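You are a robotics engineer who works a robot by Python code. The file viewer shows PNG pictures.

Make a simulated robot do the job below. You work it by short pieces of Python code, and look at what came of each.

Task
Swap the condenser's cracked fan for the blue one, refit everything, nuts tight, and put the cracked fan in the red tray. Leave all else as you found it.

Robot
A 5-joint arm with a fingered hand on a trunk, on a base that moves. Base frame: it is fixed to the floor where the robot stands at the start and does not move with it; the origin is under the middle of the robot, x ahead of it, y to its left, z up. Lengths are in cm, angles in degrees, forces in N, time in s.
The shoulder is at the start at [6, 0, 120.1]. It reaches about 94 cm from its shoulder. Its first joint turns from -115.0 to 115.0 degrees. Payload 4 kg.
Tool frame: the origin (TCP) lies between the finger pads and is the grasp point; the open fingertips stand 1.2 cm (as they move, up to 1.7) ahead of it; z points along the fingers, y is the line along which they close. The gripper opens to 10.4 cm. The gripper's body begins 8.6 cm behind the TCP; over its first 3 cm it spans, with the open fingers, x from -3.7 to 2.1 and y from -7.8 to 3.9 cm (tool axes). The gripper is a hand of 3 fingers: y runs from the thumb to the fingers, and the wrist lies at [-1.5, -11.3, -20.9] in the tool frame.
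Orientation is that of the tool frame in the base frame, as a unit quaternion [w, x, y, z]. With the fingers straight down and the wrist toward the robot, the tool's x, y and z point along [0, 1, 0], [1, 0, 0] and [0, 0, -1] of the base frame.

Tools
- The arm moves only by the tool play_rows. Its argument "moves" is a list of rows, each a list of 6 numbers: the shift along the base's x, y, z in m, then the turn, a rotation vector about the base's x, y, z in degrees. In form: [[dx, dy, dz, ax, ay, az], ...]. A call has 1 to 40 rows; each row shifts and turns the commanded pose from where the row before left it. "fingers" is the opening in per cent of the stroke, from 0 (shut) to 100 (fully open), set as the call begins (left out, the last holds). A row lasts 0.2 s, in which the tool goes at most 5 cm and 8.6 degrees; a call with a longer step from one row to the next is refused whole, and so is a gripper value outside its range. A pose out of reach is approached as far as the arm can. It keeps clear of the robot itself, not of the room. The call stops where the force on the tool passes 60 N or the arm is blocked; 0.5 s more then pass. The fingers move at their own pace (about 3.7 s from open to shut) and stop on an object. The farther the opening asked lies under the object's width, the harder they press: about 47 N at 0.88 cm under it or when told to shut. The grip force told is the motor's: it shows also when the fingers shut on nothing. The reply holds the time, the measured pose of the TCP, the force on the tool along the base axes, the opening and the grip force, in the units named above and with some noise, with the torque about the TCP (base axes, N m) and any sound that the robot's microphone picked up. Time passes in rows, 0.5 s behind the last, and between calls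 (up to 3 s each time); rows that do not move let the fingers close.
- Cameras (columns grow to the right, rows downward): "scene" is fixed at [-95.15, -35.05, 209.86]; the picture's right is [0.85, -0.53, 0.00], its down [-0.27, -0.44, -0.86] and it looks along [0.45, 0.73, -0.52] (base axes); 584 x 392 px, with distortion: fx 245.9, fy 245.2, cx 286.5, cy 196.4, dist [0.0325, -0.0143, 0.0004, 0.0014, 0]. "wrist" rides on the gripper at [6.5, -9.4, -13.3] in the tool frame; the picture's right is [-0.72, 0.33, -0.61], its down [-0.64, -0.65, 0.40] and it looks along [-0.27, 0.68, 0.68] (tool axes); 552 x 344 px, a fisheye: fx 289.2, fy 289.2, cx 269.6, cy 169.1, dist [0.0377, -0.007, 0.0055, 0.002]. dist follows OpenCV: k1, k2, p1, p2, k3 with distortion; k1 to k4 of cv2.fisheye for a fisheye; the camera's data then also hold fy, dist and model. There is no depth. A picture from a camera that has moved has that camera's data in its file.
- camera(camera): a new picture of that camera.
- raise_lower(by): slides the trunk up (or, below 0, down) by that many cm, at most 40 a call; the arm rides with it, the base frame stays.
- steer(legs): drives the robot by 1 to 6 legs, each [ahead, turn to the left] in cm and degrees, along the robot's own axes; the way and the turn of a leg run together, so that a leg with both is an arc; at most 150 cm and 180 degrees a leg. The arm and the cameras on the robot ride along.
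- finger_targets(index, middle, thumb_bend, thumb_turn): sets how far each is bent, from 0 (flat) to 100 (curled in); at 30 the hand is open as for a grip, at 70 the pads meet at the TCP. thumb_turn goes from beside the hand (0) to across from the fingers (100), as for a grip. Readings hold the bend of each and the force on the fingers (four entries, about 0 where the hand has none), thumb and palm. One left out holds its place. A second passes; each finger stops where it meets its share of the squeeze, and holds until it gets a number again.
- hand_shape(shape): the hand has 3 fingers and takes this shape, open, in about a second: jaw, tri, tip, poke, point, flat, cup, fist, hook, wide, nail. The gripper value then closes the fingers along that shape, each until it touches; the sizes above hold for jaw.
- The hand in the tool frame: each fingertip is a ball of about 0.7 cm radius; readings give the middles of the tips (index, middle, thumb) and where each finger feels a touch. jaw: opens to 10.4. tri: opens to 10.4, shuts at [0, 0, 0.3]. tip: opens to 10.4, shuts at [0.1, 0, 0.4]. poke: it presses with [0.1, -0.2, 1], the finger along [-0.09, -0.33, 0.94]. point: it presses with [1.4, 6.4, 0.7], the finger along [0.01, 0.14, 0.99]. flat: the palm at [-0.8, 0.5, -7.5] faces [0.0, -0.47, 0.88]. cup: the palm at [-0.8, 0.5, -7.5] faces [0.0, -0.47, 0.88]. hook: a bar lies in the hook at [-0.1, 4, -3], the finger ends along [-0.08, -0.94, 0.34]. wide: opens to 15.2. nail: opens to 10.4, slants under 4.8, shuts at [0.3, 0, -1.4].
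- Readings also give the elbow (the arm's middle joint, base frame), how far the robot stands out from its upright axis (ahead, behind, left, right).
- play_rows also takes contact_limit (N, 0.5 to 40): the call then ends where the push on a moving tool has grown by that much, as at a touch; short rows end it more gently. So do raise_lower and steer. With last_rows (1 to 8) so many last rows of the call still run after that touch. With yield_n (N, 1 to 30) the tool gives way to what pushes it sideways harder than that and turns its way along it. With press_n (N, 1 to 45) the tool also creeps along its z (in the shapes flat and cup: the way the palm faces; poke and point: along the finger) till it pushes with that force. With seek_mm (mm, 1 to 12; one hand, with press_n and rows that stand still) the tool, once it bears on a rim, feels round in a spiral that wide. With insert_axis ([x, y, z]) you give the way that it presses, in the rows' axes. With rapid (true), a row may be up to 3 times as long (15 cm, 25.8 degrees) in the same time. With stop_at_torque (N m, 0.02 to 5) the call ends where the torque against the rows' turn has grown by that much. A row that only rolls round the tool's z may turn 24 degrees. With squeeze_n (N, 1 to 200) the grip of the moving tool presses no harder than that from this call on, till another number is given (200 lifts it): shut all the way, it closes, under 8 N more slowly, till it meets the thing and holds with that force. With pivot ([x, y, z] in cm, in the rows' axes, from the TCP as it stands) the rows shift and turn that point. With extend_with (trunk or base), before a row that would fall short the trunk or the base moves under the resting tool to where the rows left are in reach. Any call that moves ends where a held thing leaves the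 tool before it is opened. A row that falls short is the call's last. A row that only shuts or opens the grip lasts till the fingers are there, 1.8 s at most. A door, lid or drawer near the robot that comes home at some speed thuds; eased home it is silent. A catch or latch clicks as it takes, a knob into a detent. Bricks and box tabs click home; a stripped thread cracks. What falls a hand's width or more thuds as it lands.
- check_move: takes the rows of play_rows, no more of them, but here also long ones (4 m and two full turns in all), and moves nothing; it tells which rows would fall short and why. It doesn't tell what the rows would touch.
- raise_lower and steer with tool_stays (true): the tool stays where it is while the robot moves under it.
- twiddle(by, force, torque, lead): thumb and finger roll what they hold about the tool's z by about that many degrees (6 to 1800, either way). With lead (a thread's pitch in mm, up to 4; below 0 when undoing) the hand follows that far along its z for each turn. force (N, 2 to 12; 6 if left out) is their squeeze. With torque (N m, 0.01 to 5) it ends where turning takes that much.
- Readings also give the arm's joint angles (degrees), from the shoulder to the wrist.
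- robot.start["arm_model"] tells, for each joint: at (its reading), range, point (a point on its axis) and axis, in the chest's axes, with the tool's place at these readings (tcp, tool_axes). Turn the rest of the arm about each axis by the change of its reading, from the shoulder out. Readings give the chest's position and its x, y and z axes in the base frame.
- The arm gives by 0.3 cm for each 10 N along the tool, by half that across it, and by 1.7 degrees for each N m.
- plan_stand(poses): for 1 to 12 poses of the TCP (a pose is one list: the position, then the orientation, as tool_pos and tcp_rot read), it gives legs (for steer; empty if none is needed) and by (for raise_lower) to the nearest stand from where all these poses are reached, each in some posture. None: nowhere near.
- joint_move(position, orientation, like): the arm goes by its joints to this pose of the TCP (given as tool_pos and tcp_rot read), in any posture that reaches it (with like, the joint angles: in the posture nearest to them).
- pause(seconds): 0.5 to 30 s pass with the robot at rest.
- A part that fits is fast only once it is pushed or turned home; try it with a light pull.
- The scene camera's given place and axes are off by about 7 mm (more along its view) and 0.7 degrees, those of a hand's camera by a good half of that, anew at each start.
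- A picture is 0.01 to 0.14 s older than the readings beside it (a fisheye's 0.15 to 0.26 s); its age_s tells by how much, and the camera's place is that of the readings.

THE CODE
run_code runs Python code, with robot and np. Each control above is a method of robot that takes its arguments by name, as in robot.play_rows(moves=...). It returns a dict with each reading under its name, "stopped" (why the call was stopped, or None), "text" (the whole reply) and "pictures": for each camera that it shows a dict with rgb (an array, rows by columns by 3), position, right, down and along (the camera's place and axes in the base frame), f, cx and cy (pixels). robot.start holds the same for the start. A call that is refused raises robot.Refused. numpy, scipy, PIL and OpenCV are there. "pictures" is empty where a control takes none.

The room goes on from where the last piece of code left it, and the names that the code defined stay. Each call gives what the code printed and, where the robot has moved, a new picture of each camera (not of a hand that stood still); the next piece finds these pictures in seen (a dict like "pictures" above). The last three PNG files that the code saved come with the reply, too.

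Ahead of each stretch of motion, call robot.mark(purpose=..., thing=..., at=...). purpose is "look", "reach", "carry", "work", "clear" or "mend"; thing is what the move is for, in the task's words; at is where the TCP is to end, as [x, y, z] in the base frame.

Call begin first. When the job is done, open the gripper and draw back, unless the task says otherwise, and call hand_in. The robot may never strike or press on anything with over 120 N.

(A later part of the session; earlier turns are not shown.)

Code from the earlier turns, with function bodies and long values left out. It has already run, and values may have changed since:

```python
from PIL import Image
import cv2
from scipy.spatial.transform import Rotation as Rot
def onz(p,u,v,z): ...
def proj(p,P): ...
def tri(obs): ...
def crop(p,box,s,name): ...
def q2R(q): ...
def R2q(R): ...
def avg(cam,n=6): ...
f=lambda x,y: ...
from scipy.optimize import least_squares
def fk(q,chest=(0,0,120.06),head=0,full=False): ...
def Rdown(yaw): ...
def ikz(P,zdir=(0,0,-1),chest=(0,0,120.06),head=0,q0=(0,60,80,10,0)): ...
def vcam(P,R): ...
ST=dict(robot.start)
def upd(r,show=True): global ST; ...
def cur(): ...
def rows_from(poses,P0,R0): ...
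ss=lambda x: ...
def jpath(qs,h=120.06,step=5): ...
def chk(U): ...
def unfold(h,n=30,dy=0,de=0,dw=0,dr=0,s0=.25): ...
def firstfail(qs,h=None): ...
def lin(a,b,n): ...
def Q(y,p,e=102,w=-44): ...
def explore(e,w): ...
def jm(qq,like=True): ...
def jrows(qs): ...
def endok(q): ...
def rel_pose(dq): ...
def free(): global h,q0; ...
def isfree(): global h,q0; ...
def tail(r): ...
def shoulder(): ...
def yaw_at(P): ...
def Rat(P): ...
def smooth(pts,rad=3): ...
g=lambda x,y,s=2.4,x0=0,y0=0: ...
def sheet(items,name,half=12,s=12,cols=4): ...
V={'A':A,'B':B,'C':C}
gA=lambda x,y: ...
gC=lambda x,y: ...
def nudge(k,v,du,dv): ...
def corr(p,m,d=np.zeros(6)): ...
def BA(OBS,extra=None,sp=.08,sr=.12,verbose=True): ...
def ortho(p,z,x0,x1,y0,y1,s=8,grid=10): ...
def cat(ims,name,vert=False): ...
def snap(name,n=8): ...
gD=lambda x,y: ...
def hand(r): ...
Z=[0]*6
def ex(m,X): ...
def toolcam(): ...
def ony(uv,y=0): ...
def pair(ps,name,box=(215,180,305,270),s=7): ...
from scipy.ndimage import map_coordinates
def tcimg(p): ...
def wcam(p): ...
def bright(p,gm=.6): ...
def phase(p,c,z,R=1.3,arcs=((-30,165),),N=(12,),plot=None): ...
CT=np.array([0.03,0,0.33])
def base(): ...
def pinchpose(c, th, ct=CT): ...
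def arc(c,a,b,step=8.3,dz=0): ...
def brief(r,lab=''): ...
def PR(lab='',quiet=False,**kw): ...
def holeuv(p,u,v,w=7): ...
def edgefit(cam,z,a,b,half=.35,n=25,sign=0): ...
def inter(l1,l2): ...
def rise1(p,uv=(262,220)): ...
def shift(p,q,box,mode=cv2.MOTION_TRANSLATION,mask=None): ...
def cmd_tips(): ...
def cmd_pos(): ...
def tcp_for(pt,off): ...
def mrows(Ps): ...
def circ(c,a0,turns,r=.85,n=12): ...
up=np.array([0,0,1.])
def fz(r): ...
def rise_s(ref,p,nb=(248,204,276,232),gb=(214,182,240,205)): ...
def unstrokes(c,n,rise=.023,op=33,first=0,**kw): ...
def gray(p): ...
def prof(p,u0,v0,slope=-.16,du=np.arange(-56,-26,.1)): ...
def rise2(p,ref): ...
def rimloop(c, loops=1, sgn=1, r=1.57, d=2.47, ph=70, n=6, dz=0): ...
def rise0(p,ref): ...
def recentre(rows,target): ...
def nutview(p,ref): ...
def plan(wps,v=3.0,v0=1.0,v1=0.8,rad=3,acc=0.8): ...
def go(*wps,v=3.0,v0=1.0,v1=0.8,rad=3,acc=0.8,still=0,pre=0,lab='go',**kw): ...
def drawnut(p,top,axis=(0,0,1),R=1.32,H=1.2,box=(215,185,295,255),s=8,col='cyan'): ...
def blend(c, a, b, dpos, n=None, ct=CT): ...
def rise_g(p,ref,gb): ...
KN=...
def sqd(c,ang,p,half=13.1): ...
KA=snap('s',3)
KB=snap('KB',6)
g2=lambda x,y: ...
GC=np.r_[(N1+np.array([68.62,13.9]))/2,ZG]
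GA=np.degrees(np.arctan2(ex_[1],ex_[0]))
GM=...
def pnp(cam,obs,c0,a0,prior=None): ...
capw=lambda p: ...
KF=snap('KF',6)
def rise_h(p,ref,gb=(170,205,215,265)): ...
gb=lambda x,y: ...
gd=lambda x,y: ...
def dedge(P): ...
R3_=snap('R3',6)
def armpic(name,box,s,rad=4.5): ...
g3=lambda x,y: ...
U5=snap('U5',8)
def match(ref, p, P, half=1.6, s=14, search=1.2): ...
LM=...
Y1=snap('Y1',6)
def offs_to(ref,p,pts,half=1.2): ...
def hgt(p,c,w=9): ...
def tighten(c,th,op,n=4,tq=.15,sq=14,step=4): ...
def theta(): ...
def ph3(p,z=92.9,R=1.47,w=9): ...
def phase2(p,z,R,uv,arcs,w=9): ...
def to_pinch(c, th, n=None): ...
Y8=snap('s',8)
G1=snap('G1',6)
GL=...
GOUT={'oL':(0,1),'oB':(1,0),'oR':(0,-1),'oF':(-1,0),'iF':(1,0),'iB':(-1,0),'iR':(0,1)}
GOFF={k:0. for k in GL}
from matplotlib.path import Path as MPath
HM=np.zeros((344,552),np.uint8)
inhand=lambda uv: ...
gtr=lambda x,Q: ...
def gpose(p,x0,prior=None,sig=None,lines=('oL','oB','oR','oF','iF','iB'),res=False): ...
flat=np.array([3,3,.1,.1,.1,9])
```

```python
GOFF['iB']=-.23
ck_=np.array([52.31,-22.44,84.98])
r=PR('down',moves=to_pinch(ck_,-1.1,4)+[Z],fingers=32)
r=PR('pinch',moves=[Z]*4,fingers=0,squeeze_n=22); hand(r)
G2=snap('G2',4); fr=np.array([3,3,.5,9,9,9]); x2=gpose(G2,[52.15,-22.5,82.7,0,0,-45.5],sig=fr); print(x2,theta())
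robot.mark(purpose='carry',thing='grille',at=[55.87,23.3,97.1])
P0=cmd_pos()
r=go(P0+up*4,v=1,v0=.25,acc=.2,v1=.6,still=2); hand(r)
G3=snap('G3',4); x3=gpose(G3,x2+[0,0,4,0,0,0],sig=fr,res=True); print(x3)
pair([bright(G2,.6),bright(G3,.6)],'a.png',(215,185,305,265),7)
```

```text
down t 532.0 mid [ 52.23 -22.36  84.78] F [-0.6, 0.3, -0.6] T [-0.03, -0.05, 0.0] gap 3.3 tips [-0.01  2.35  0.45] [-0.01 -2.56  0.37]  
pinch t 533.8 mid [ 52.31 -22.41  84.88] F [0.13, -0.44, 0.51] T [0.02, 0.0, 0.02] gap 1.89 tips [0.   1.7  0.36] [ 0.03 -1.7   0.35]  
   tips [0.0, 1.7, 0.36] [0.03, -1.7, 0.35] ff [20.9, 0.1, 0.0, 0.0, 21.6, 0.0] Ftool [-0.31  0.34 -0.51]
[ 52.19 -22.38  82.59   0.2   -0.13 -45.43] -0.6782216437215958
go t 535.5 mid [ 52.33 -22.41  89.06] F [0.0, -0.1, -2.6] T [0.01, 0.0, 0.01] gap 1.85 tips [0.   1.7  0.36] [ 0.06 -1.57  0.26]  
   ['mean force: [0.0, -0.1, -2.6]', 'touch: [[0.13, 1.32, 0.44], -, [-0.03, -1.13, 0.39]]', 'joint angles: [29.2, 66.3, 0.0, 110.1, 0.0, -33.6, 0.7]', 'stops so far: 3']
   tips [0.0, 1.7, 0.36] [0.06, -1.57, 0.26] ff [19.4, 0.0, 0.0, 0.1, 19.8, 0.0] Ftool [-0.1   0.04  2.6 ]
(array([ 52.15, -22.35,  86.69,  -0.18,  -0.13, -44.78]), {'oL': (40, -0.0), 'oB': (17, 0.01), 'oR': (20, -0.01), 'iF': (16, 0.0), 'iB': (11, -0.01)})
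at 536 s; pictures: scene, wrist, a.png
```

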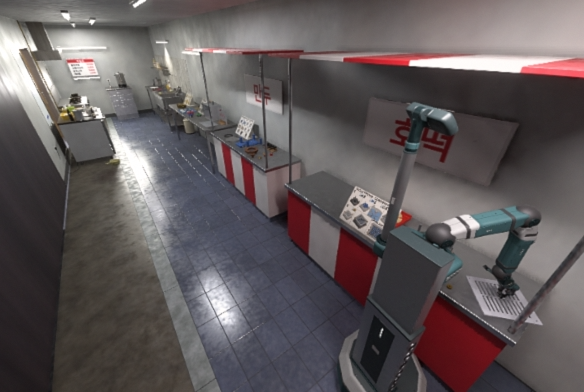

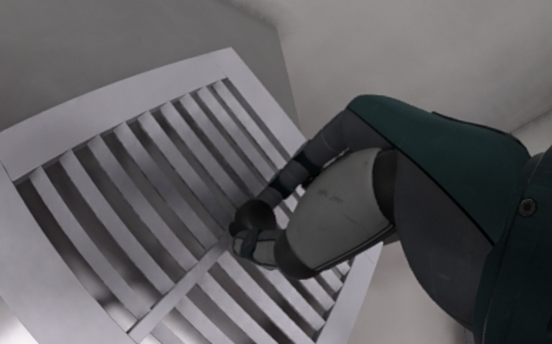

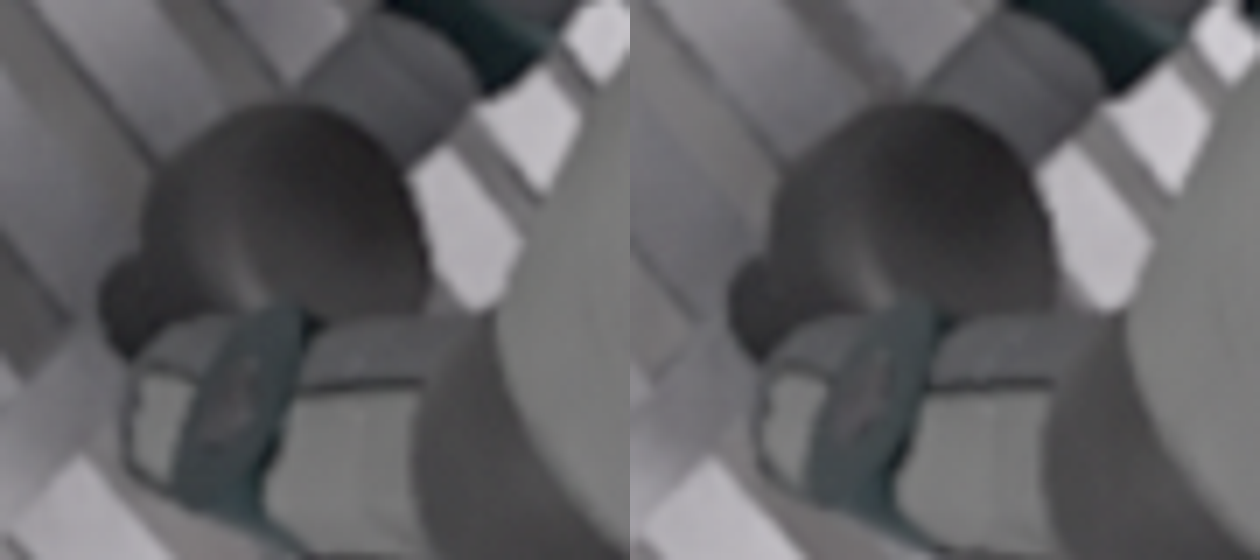

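```python
r=go((52.4,-22.4,99),(59.5,-3,100.5),(55.9,23.33,100.3),(55.9,23.33,99.6),v=2.6,v0=.6,acc=.3,v1=.35,rad=6,still=4); hand(r)
G4=snap('G4',6); x4=gpose(G4,[55.9,23.05,97,0,0,8.4],sig=fr,res=True); print(x4,theta())
for k in('tray','foot'): print(k,match(KB,G4,LM[k],half=2),match(R3_,G4,LM[k],half=2))
crop(bright(G4,.8),(335,215,415,285),10,'a.png')
```

```text
go t 542.4 mid [55.84 23.44 99.35] F [0.25, 0.11, -3.24] T [0.04, -0.01, -0.01] gap 1.78 tips [0.   1.7  0.36] [ 0.09 -1.78  0.27]  
   ['mean force: [0.25, 0.11, -3.24]', 'touch: [[0.15, 1.28, 0.56], -, [-0.01, -1.21, 0.42]]', 'joint angles: [-24.0, 50.3, 0.0, 115.1, 0.0, -22.9, 0.7]', 'stops so far: 3']
   tips [0.0, 1.7, 0.36] [0.09, -1.78, 0.27] ff [18.5, 0.1, 0.1, 0.0, 19.0, 0.1] Ftool [-0.01  0.25  3.24]
(array([55.82, 23.39, 97.  ,  0.07, -0.64,  8.17]), {'oL': (39, 0.0), 'oB': (17, 0.0), 'oR': (20, 0.0), 'iF': (16, -0.0), 'iB': (11, -0.01)}) -0.8002952105474535
tray (array([-0.05, -0.12]), 0.981) (array([ 0.02, -0.16]), 0.988)
foot (array([ 1.2 , -1.12]), 0.634) (array([-0.76, -1.23]), 0.553)
at 542 s; pictures: scene, wrist, a.png
```

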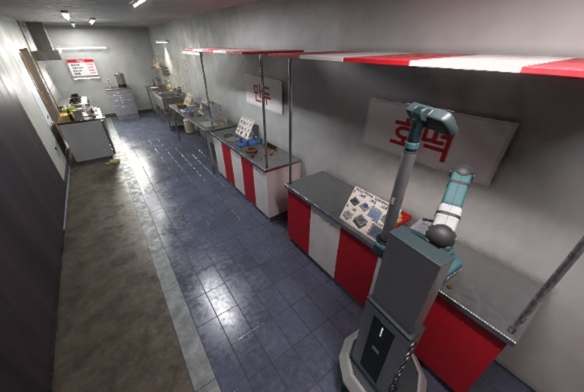

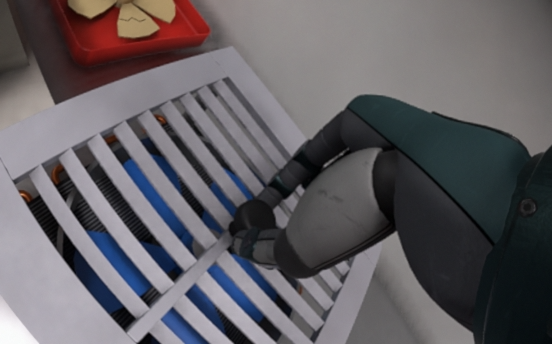

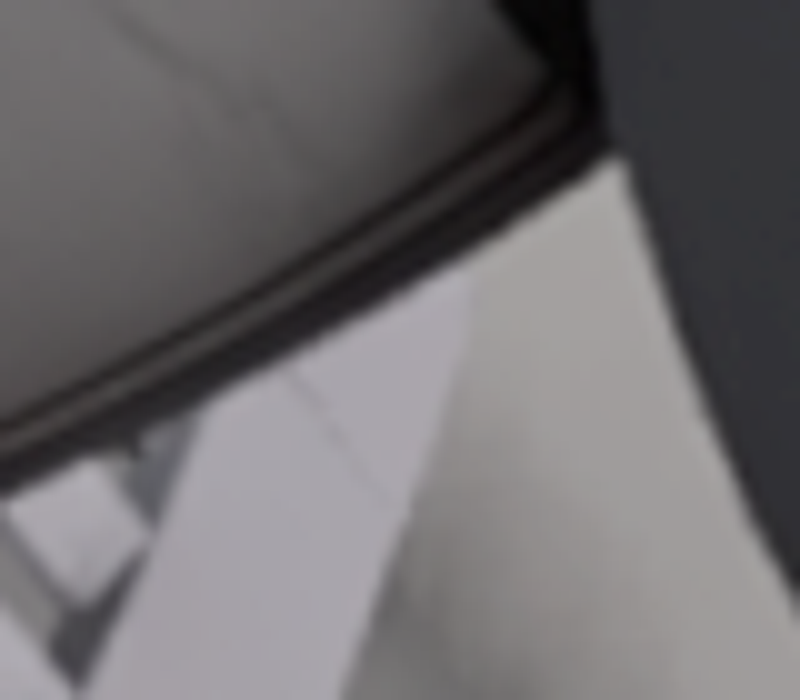

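```python
XREF=np.mean([gpose(p,[55.9,23.05,94.47,0,0,GA],sig=fr) for p in (KA,KB)],0); print('ref',XREF,gpose(KN,[55.9,23.05,94.47,0,0,GA],sig=fr))
def thru(ref,p,z,box,s=25,search=.6):
    q=dict(p); gr=gray(p); rgb=p['rgb'].astype(float); sat=rgb.max(2)-rgb.min(2)
    m=((gr<62)|(sat>45)).astype(np.uint8); m=cv2.morphologyEx(m,cv2.MORPH_CLOSE,np.ones((3,3))); m=cv2.erode(m,np.ones((5,5)))*(1-HM)
    q['rgb']=np.dstack([m*255]*3).astype(np.uint8)
    a=np.array(ortho(wcam(p),z,*box,s=s,grid=0)).astype(np.float32); M=(np.array(ortho(wcam(q),z,*box,s=s,grid=0))>200).astype(np.float32)
    b=np.array(ortho(wcam(ref),z,box[0]-search,box[1]+search,box[2]-search,box[3]+search,s=s,grid=0)).astype(np.float32)
    c_=cv2.matchTemplate(b,a,cv2.TM_CCOEFF_NORMED,mask=M); i,j=np.unravel_index(np.nanargmax(c_),c_.shape)
    return np.array([i/s-search,j/s-search]),round(float(np.nanmax(c_)),3)
for nm,ref in (('Y1',Y1),('Y8',Y8),('U5',U5)):
    print(nm,'blades',thru(ref,G4,89.2,(45,62,23,33)) if nm!='U5' else '','pipes',thru(ref,G4,83.4,(43,66,35,41)),'tray',match(ref,G4,LM['tray'],half=2))
TR2=np.array([81,51.7,85.1])
for nm,p in (('R3',R3_),('KN',KN),('Y1',Y1),('Y8',Y8),('U5',U5),('G4',G4)): print(nm,'vs KB',match(KB,p,LM['tray'],half=2),match(KB,p,TR2,half=2))
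```

```text
ref [55.91 23.09 94.44  0.1  -0.04  8.7 ] [55.89 23.12 94.47  0.05 -0.27  8.6 ]
Y1 blades (array([0.12, 0.12]), 0.71) pipes (array([ 0. , -0.2]), 0.642) tray (array([-0.05, -0.09]), 0.971)
Y8 blades (array([ 0.12, -0.08]), 0.671) pipes (array([ 0. , -0.6]), 0.504) tray (array([0.31, 0.27]), 0.957)
U5 blades  pipes (array([ 0.2, -0.2]), 0.497) tray (array([ 0.06, -0.26]), 0.986)
R3 vs KB (array([-0.09,  0.02]), 0.983) (array([0.02, 0.09]), 0.989)
KN vs KB (array([ 0.09, -0.09]), 0.975) (array([0.16, 0.06]), 0.993)
Y1 vs KB (array([ 0.02, -0.09]), 0.986) (array([ 0.02, -0.01]), 0.994)
Y8 vs KB (array([-0.26, -0.26]), 0.981) (array([-0.91, -0.94]), 0.909)
U5 vs KB (array([-0.12,  0.13]), 0.981) (array([0.02, 0.2 ]), 0.995)
G4 vs KB (array([-0.05, -0.12]), 0.981) (array([0.09, 0.02]), 0.995)
at 542 s; pictures: none, as the robot has not moved
```

```python
TH=-1.1
def gstep(d,dth,n=3):
    global TH
    rows=blend(np.array([55.9,23.3,98.]),TH,TH+dth,d,n); TH+=dth; return rows
def gerr(p,z):
    x=gpose(p,[55.9,23.1,z,0,0,8.6],sig=fr)
    o=(match(KB,p,LM['tray'],half=2)[0]+match(KB,p,TR2,half=2)[0])/2
    e=np.r_[XREF[:2]+.6*o-x[:2],XREF[5]-x[5]]; print('   pose',x,'off',o,'err',e); return x,e
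r=PR('align',moves=gstep([.11,-.3,-.8],.55)+[Z]*4)
G5=snap('G5',6); x5,e5=gerr(G5,96.2)
```

```text
align t 543.9 mid [56.03 23.09 98.5 ] F [0.02, 0.49, -3.26] T [-0.01, 0.01, 0.0] gap 1.78 tips [0.   1.7  0.36] [ 0.09 -1.78  0.27]  
   pose [55.99 23.08 96.14  0.9  -0.33  8.42] off [-0.18 -0.09] err [-0.18 -0.04  0.28]
at 544 s; pictures: scene, wrist
```

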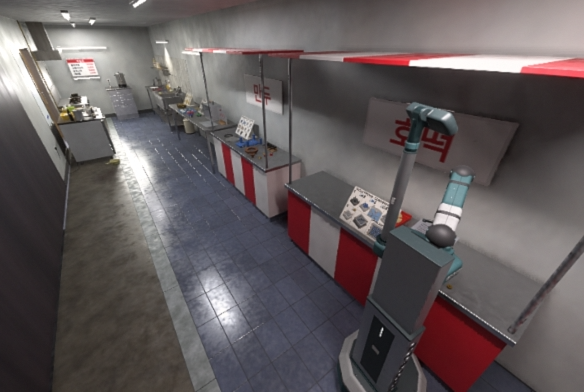

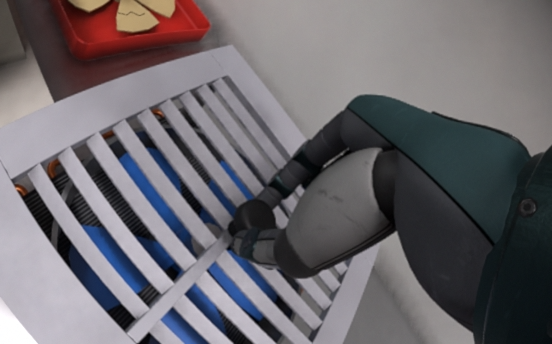

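```python
robot.mark(purpose='work',thing='grille onto its studs',at=[55.9,23.1,97.1])
r=PR('lower',moves=gstep([-.12,-.03,0],.25,1)+[[0,0,-.0012,0,0,0]]*17,contact_limit=4.5)
G6=snap('G6',6); x6,e6=gerr(G6,ST['tool_pos'][2]-2.7)
```

```text
lower t 546.6 mid [55.93 23.04 97.6 ] F [-0.1, -0.4, -3.2] T [0.02, -0.02, 0.0] gap 1.78 tips [0.   1.7  0.36] [ 0.09 -1.78  0.27] stopped in row 11: the force on the tool changed by as much as was asked; the commanded pose now lies on the row's line, as far along as the tool got 
   pose [55.9  23.   95.23 -0.13 -1.11  8.55] off [ 0.   -0.09] err [0.01 0.04 0.15]
at 547 s; pictures: scene, wrist
```

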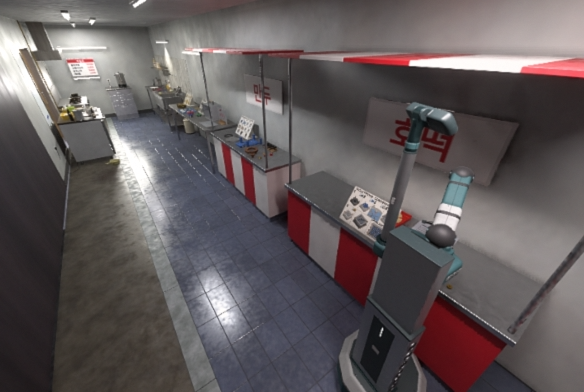

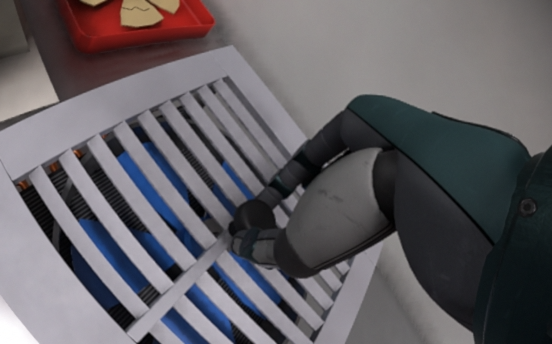

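```python
r=PR('lower',moves=[[0,0,-.0012,0,0,0]]*10,contact_limit=7)
G7=snap('G7',6); x7,e7=gerr(G7,ST['tool_pos'][2]-2.7)
```

```text
lower t 549.5 mid [56.01 23.13 96.83] F [0.2, 0.1, -0.4] T [0.01, 0.01, -0.02] gap 1.81 tips [0.   1.7  0.36] [ 0.1  -1.52  0.33] stopped in row 10: the force on the tool changed by as much as was asked; the commanded pose now lies on the row's line, as far along as the tool got 
   pose [55.87 23.04 94.51  0.17 -0.21  8.7 ] off [0.11 0.22] err [ 0.11  0.19 -0.01]
at 549 s; pictures: scene, wrist
```

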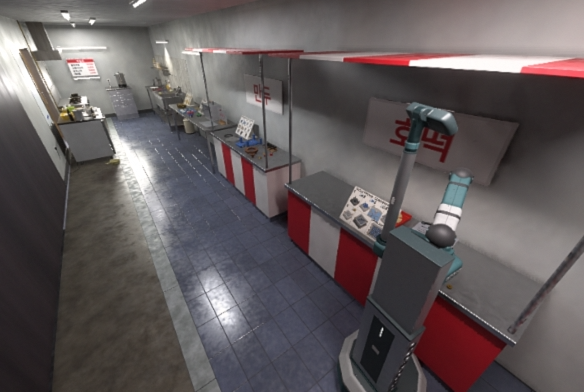

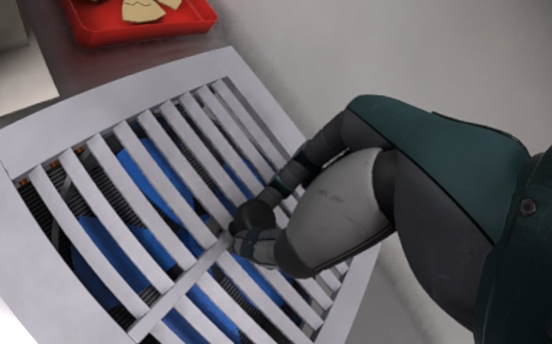

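```python
robot.mark(purpose='clear',thing='grille',at=[55.9,23.1,101])
PR('open',moves=[Z]*2,fingers=42)
robot.mark(purpose='reach',thing='far grille nut',at=[39.7,-2.6,83.3])
rows=plan([(55.95,23.1,101.5),(44,6,100.5),(39.75,-2.55,93),(39.75,-2.55,85.6)],4,.6,.5,5,.8)
rows[2]=(np.array(rows[2])+np.array(gstep([0,0,0],-TH,1)[0])).tolist()
r=PR('go',moves=rows+[Z]*2,fingers=39); print(theta())
W_=snap('s',4); u=holeuv(W_,241,229,7); nn=onz(wcam(W_),*u,83.5); print(u,nn,W_['tcp'])
drawnut(W_,nn,box=(205,190,285,270)).save('a.png')
```

```text
open t 550.8 mid [55.92 22.98 96.94] F [-0.12, 0.19, 0.2] T [0.02, 0.0, -0.01] gap 4.35 tips [-0.06  2.93  0.4 ] [ 0.03 -3.    0.24]  
go t 554.3 mid [39.74 -2.52 85.36] F [0.48, -0.36, -0.1] T [-0.01, 0.0, 0.03] gap 4.05 tips [0.01 2.79 0.35] [ 0.02 -2.77  0.28]  
0.4362812574008039
(np.float64(239.55349248452697), np.float64(229.93567639257293)) [39.69 -2.52 83.5 ] [39.73 -2.53 85.68]
at 554 s; pictures: scene, wrist, a.png
```

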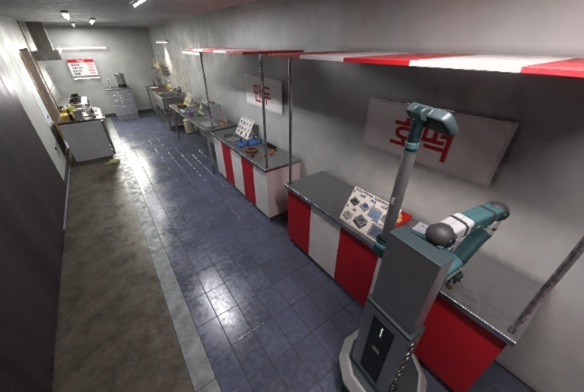

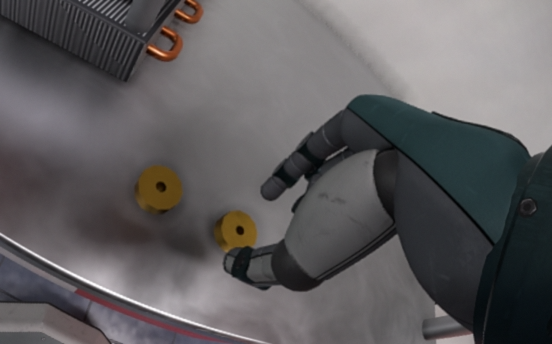

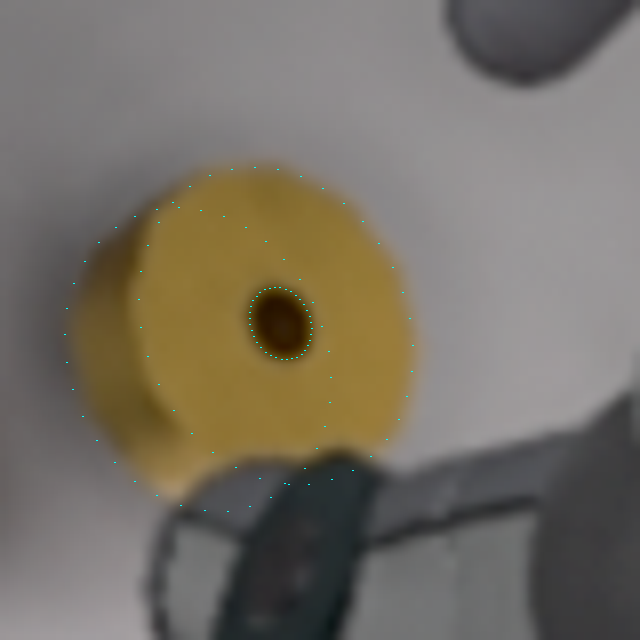

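```python
import inspect
print(CT, list(V.keys()))
p=snap('P0')
cat([Image.fromarray(bright(p,.7)['rgb']).resize((1104,688))],'a.png')
drawnut(p,(39.69,-2.52,83.5),box=(215,185,315,275)).save('b.png')
print(cmd_pos())
```

```text
[0.03 0.   0.33] ['A', 'B', 'C', 'D', 'E', 'F0', 'F1', 'F2', 'G', 'H', 'I0', 'I1', 'J0', 'J1', 's', 'L0', 'M0', 'M1', 'N', 'N2', 'N3', 'L2', 'M2', 'M3', 'KN', 'KB', 'KC', 'KD', 'KE', 'KF', 'Q1', 'Q2', 'Q4', 'L3', 'M4', 'M5', 'R1', 'R2', 'R3', 'T1', 'T2', 'T3', 'T4', 'U1', 'U2', 'U3', 'U4', 'U5', 'U6', 'U7', 'U8', 'U9', 'Y1', 'Y2', 'Y3', 'Y4', 'Y5', 'Y6', 'G1', 'G2', 'G3', 'G4', 'G5', 'G6', 'G7']
[39.77 -2.56 85.61]
at 554 s; pictures: scene, wrist, a.png, b.png
```

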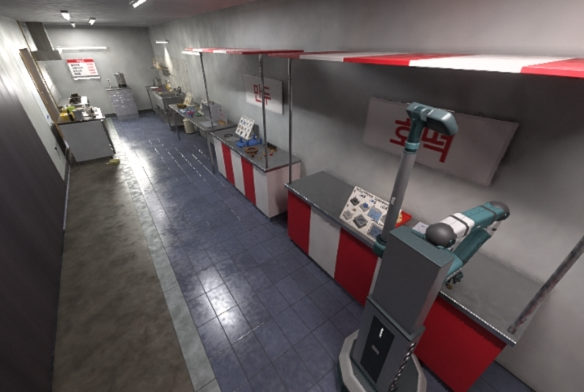

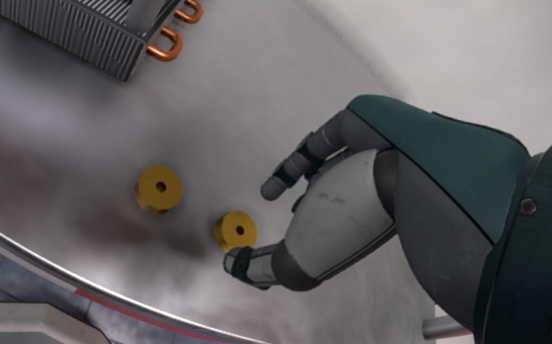

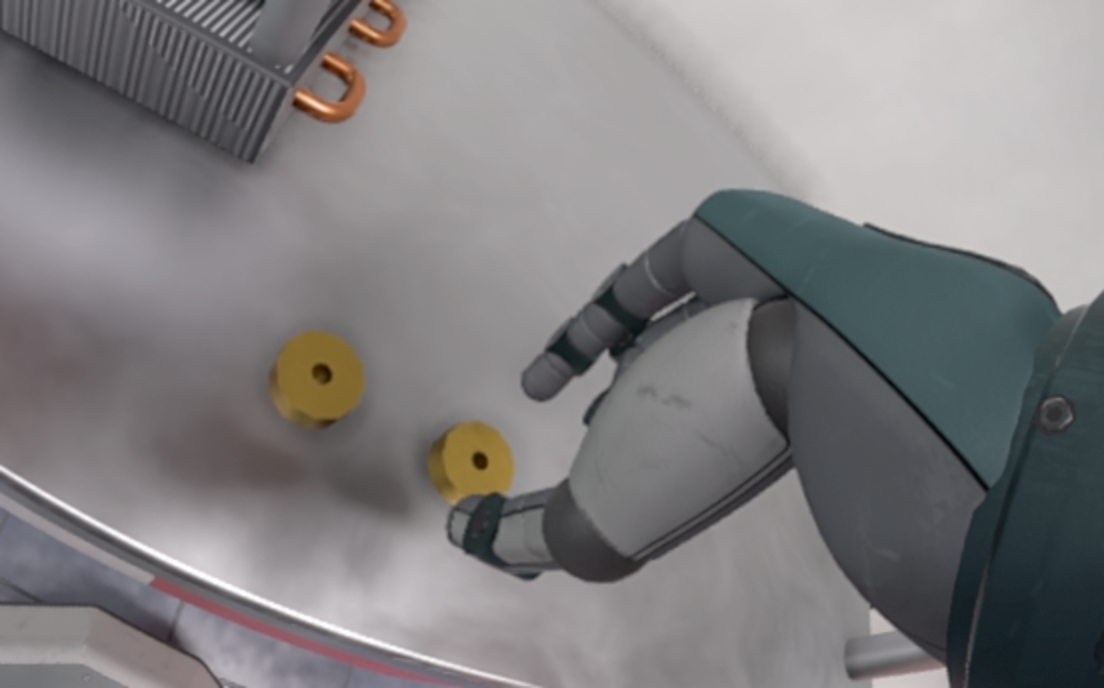

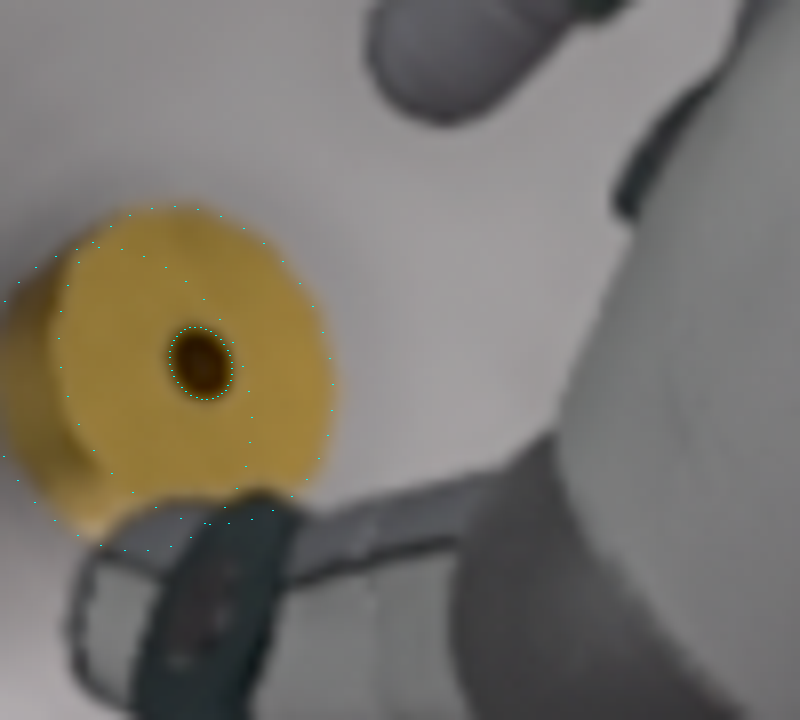

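```python
print('other nut',onz(wcam(V['P0']),*holeuv(V['P0'],160.5,186.5),83.5))
T=tcp_for([39.69,-2.52,82.9],CT); print(T)
robot.mark(purpose='reach',thing='grille nut',at=T.tolist())
r=go(T,v=1.2,v0=.8,v1=.5)
r=PR('pinch',moves=[Z]*3,fingers=0,squeeze_n=12); hand(r)
p=snap('P1'); print(holeuv(p,262,220))
pair([V['P0'],p],'a.png')
```

```text
other nut [39.45  3.21 83.5 ]
[39.69 -2.55 83.23]
go t 555.4 mid [39.63 -2.5  82.98] F [-0.5, 1.0, -0.1] T [0.05, 0.02, -0.01] gap 4.05 tips [0.01 2.79 0.35] [ 0.02 -2.77  0.28]  
   ['joint angles: [8.7, 80.5, 0.0, 128.3, 0.0, -66.2, -0.6]', 'stops so far: 3']
pinch t 557.2 mid [39.38 -2.46 82.93] F [0.08, 0.06, 0.08] T [0.0, -0.01, 0.01] gap 2.19 tips [0.04 1.47 0.43] [ 0.04 -1.96  0.28]  
   tips [0.04, 1.47, 0.43] [0.04, -1.96, 0.28] ff [9.9, 0.0, 0.0, 0.1, 9.9, 0.0] Ftool [ 0.07  0.07 -0.08]
(np.float64(260.97889923959025), np.float64(221.35700139367714))
at 557 s; pictures: scene, wrist, a.png
```

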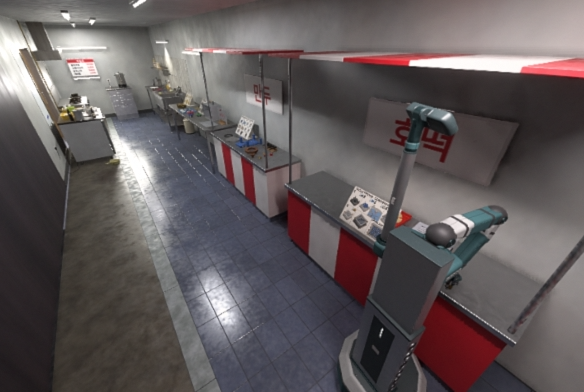

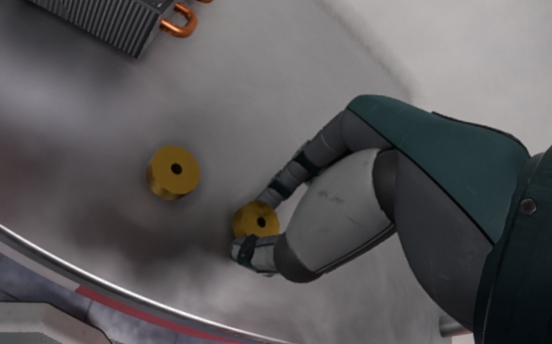

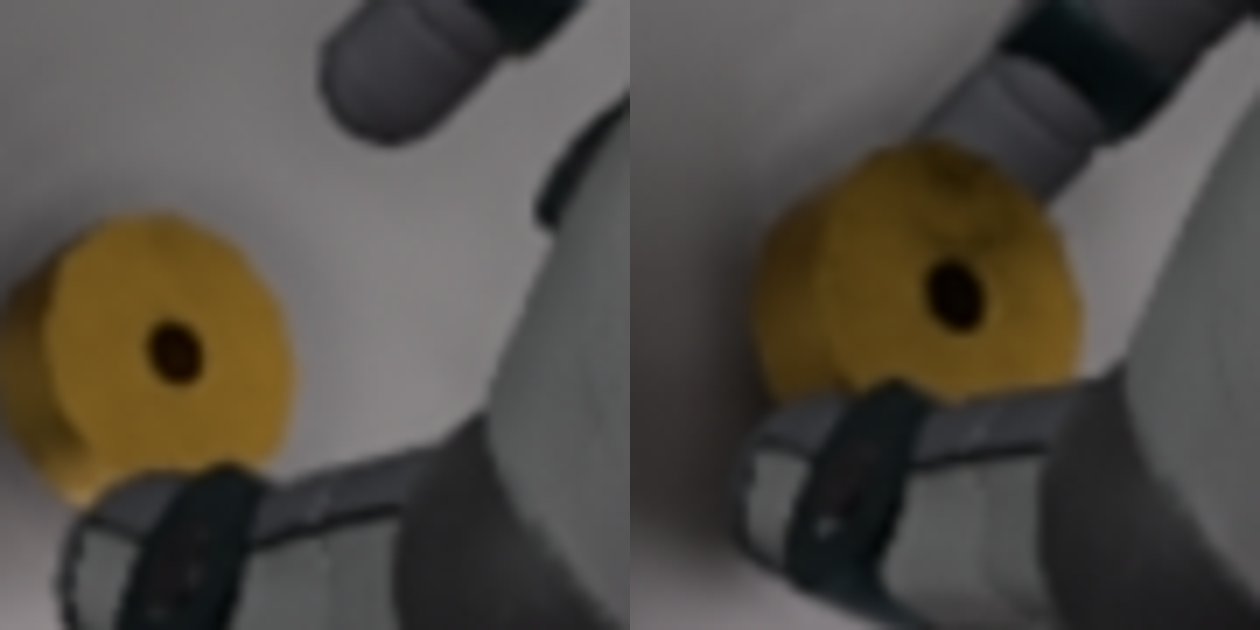

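```python
p=V['P1']; top=onz(wcam(p),*holeuv(p,262,220),83.5); NT=p['R'].inv().apply(top-p['tcp']); print(top,NT,p['tcp'])
print({k:(V[k]['tcp'].tolist()) for k in ['L2','L0','M2','M3']})
S2=np.array([68.64,13.87,95.7])
T=tcp_for([S2[0],S2[1],99.2],NT); print(T)
robot.mark(purpose='carry',thing='grille nut',at=[T[0],T[1],96.3])
P=cmd_pos()
r=go([P[0],P[1],98],[48,2,101],[T[0],T[1],101.5],T,v=3.5,v0=.8,v1=.6,rad=4,still=2); hand(r)
p=snap('P2'); print(holeuv(p,262,220),p['tcp'])
pair([bright(V['L2'],.7),bright(p,.7)],'a.png',box=(205,185,295,265),s=8)
```

```text
[39.44 -2.46 83.5 ] [ 0.04 -0.18 -0.21] [39.61 -2.53 83.29]
{'L2': [68.61, 13.88, 99.04], 'L0': [43.18, 32.75, 98.95], 'M2': [39.73, -2.59, 83.24], 'M3': [39.73, -2.59, 83.22]}
[68.82 13.86 98.99]
go t 561.2 mid [68.51 13.86 98.53] F [0.55, -0.04, -0.86] T [0.01, -0.02, -0.01] gap 2.19 tips [0.14 1.62 0.39] [ 0.09 -1.99  0.21]  
   ['mean force: [0.55, -0.04, -0.86]', 'touch: [[0.1, 1.19, 0.41], -, [-0.04, -1.47, 0.25]]', 'joint angles: [-11.0, 58.4, 0.0, 94.4, 0.0, -10.1, -0.3]', 'stops so far: 3']
   tips [0.14, 1.62, 0.39] [0.09, -1.99, 0.21] ff [10.0, 0.0, 0.0, 0.1, 10.1, 0.0] Ftool [-0.13  0.53  0.86]
(np.float64(261.01046207497825), np.float64(219.80405405405403)) [68.71 13.78 98.83]
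at 561 s; pictures: scene, wrist, a.png
```

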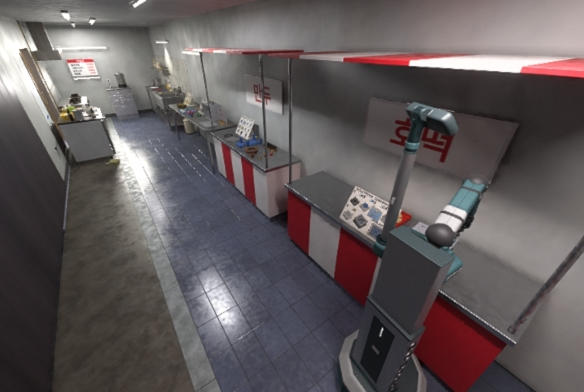

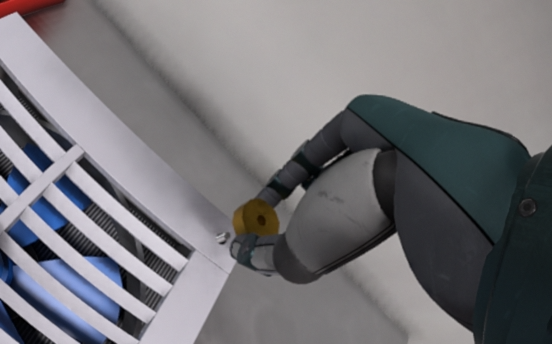

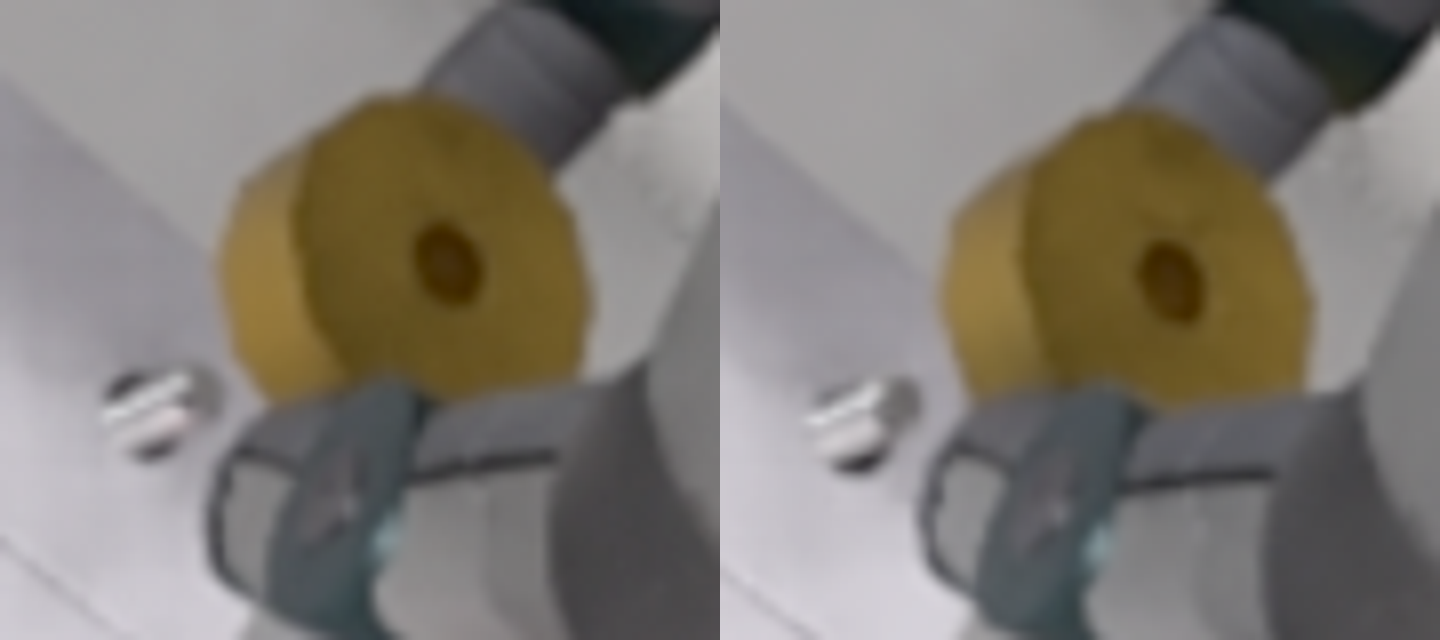

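```python
p=V['P2']; ref=V['L2']
print(match(ref,p,(68.64,13.87,95.2),half=.6,search=.6))
print('stud ref',onz(wcam(ref),229.3,233.8,95.7),'now',onz(wcam(p),226.6,235.1,95.7))
for q in (ref,p):
    uv=holeuv(q,262,220); ym=(q['tips'][0][1]+q['tips'][2][1])/2
    t=ony(uv,ym); print(uv,ym,t,q['tcp']+q['R'].apply(t), q['R'].apply([0,0,1]))
ims=[]
for q in (ref,p):
    ims.append(drawnut(q,(68.64,13.87,95.7),R=.3,H=1.02,box=(205,215,245,255),s=16))
cat(ims,'a.png')
ims=[]
for q in (ref,p):
    uv=holeuv(q,262,220); ym=(q['tips'][0][1]+q['tips'][2][1])/2
    ims.append(drawnut(q,q['tcp']+q['R'].apply(ony(uv,ym)),R=1.3,H=1.5,box=(225,190,285,250),s=12))
cat(ims,'b.png')
```

```text
(array([-0.26,  0.03]), 0.829)
stud ref [68.51 13.95 95.7 ] now [68.26 13.98 95.7 ]
(np.float64(260.50202934748665), np.float64(217.61203038817774)) 0.05499999999999994 [ 0.14  0.05 -0.15] [68.64 14.03 99.19] [ 0.  0. -1.]
(np.float64(261.01046207497825), np.float64(219.80405405405403)) -0.18499999999999994 [ 0.14 -0.19 -0.34] [68.5  13.89 99.17] [ 0. -0. -1.]
at 561 s; pictures: a.png, b.png
```

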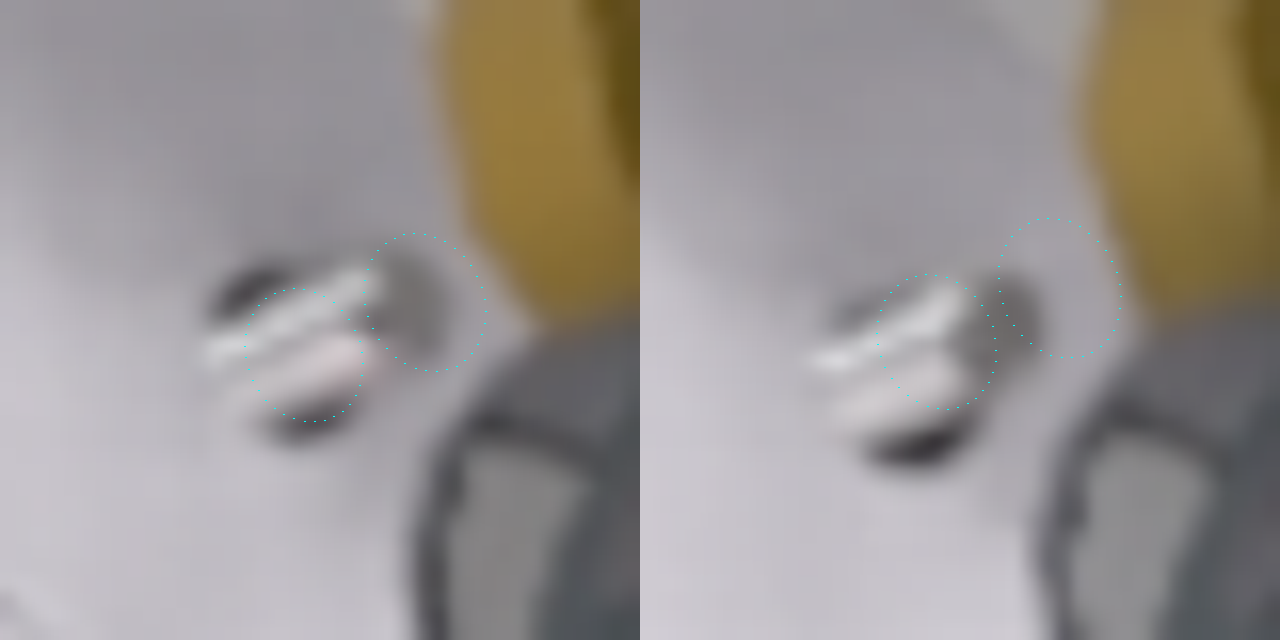

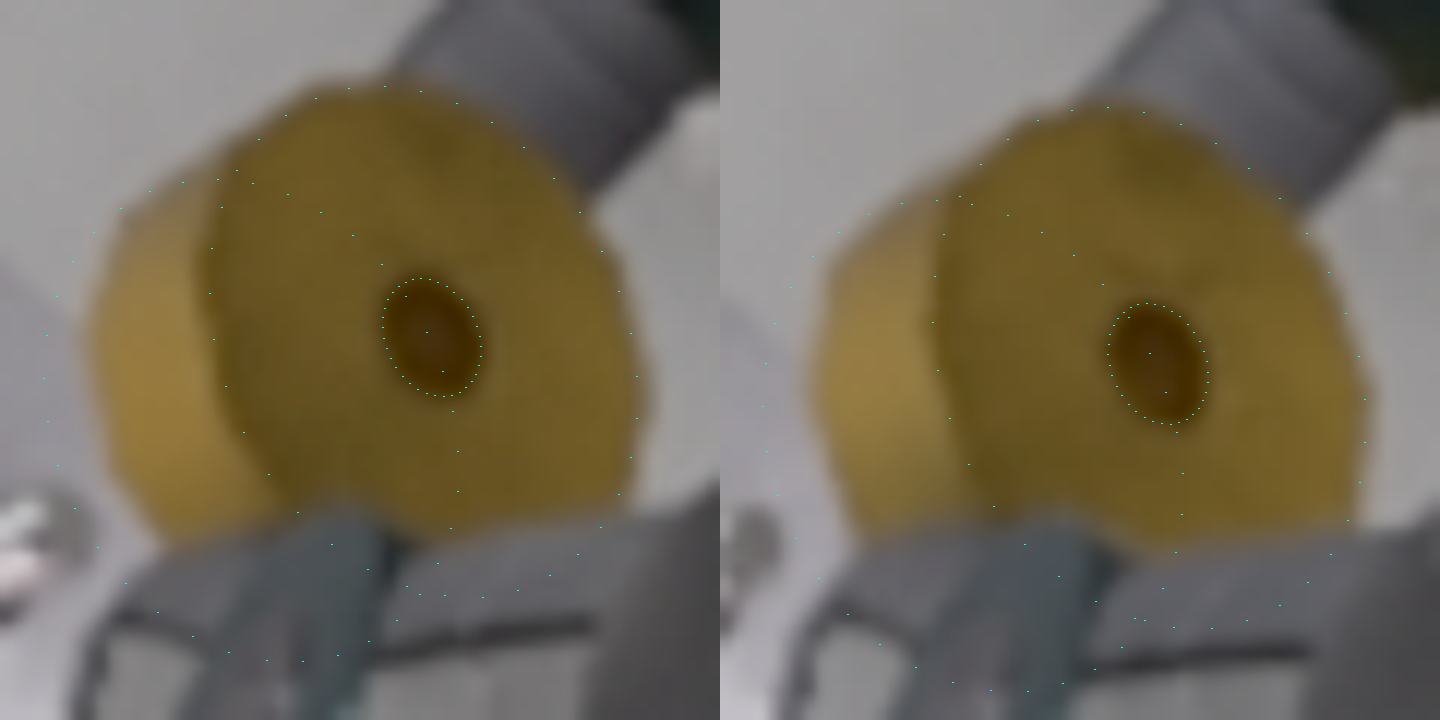

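```python
P=cmd_pos(); print(P)
T=P+[-.14,.03,-1.6]
r=go(T,v=.9,v0=.6,v1=.4)
P=cmd_pos()
r=PR('down',moves=mrows([P-up*.15*k for k in range(11)]),contact_limit=3); hand(r); tail(r)
r=PR('still',moves=[Z]*2); hand(r)
p=snap('P3'); uv=holeuv(p,262,220); ym=(p['tips'][0][1]+p['tips'][2][1])/2; print(uv,p['tcp'],p['tcp']+p['R'].apply(ony(uv,ym)),cmd_pos())
pair([bright(V['P2'],.7),bright(p,.7)],'a.png',box=(205,185,295,265),s=8)
```

```text
[68.83 13.83 98.97]
go t 562.0 mid [68.48 13.88 97.13] F [0.4, -0.6, -1.0] T [-0.01, -0.01, -0.03] gap 2.19 tips [0.14 1.62 0.39] [ 0.09 -1.99  0.21]  
   ['touch: [[0.08, 1.25, 0.35], -, [0.02, -1.36, 0.18]]', 'joint angles: [-11.1, 60.6, 0.0, 93.3, 0.0, -11.2, -0.2]', 'stops so far: 3']
down t 563.5 mid [68.43 13.88 96.72] F [0.1, -0.5, 0.9] T [-0.03, 0.02, 0.01] gap 2.24 tips [0.14 1.62 0.39] [ 0.09 -1.99  0.21] stopped in row 5: the force on the tool changed by as much as was asked; the commanded pose now lies on the row's line, as far along as the tool got 
   tips [0.14, 1.62, 0.39] [0.09, -1.99, 0.21] ff [10.4, 0.0, 0.0, 0.0, 10.5, 0.0] Ftool [-0.52  0.01 -0.9 ]
   ['touch: [[0.14, 1.28, 0.35], -, [-0.03, -1.52, 0.19]]', 'joint angles: [-11.2, 61.2, 0.0, 93.1, 0.0, -11.7, -0.6]', 'stops so far: 3', "stopped in row 5: the force on the tool changed by as much as was asked; the commanded pose now lies on the row's line, as far along as the tool got"]
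still t 564.0 mid [68.43 13.87 96.72] F [-0.19, -0.25, 0.74] T [0.0, 0.02, -0.02] gap 2.24 tips [0.14 1.62 0.39] [ 0.09 -1.99  0.21]  
   tips [0.14, 1.62, 0.39] [0.09, -1.99, 0.21] ff [10.4, 0.0, 0.0, 0.0, 10.5, 0.0] Ftool [-0.22 -0.23 -0.74]
(np.float64(260.9209500177242), np.float64(220.0753278979085)) [68.63 13.79 97.02] [68.42 13.88 97.33] [68.69 13.85 96.89]
at 564 s; pictures: scene, wrist, a.png
```

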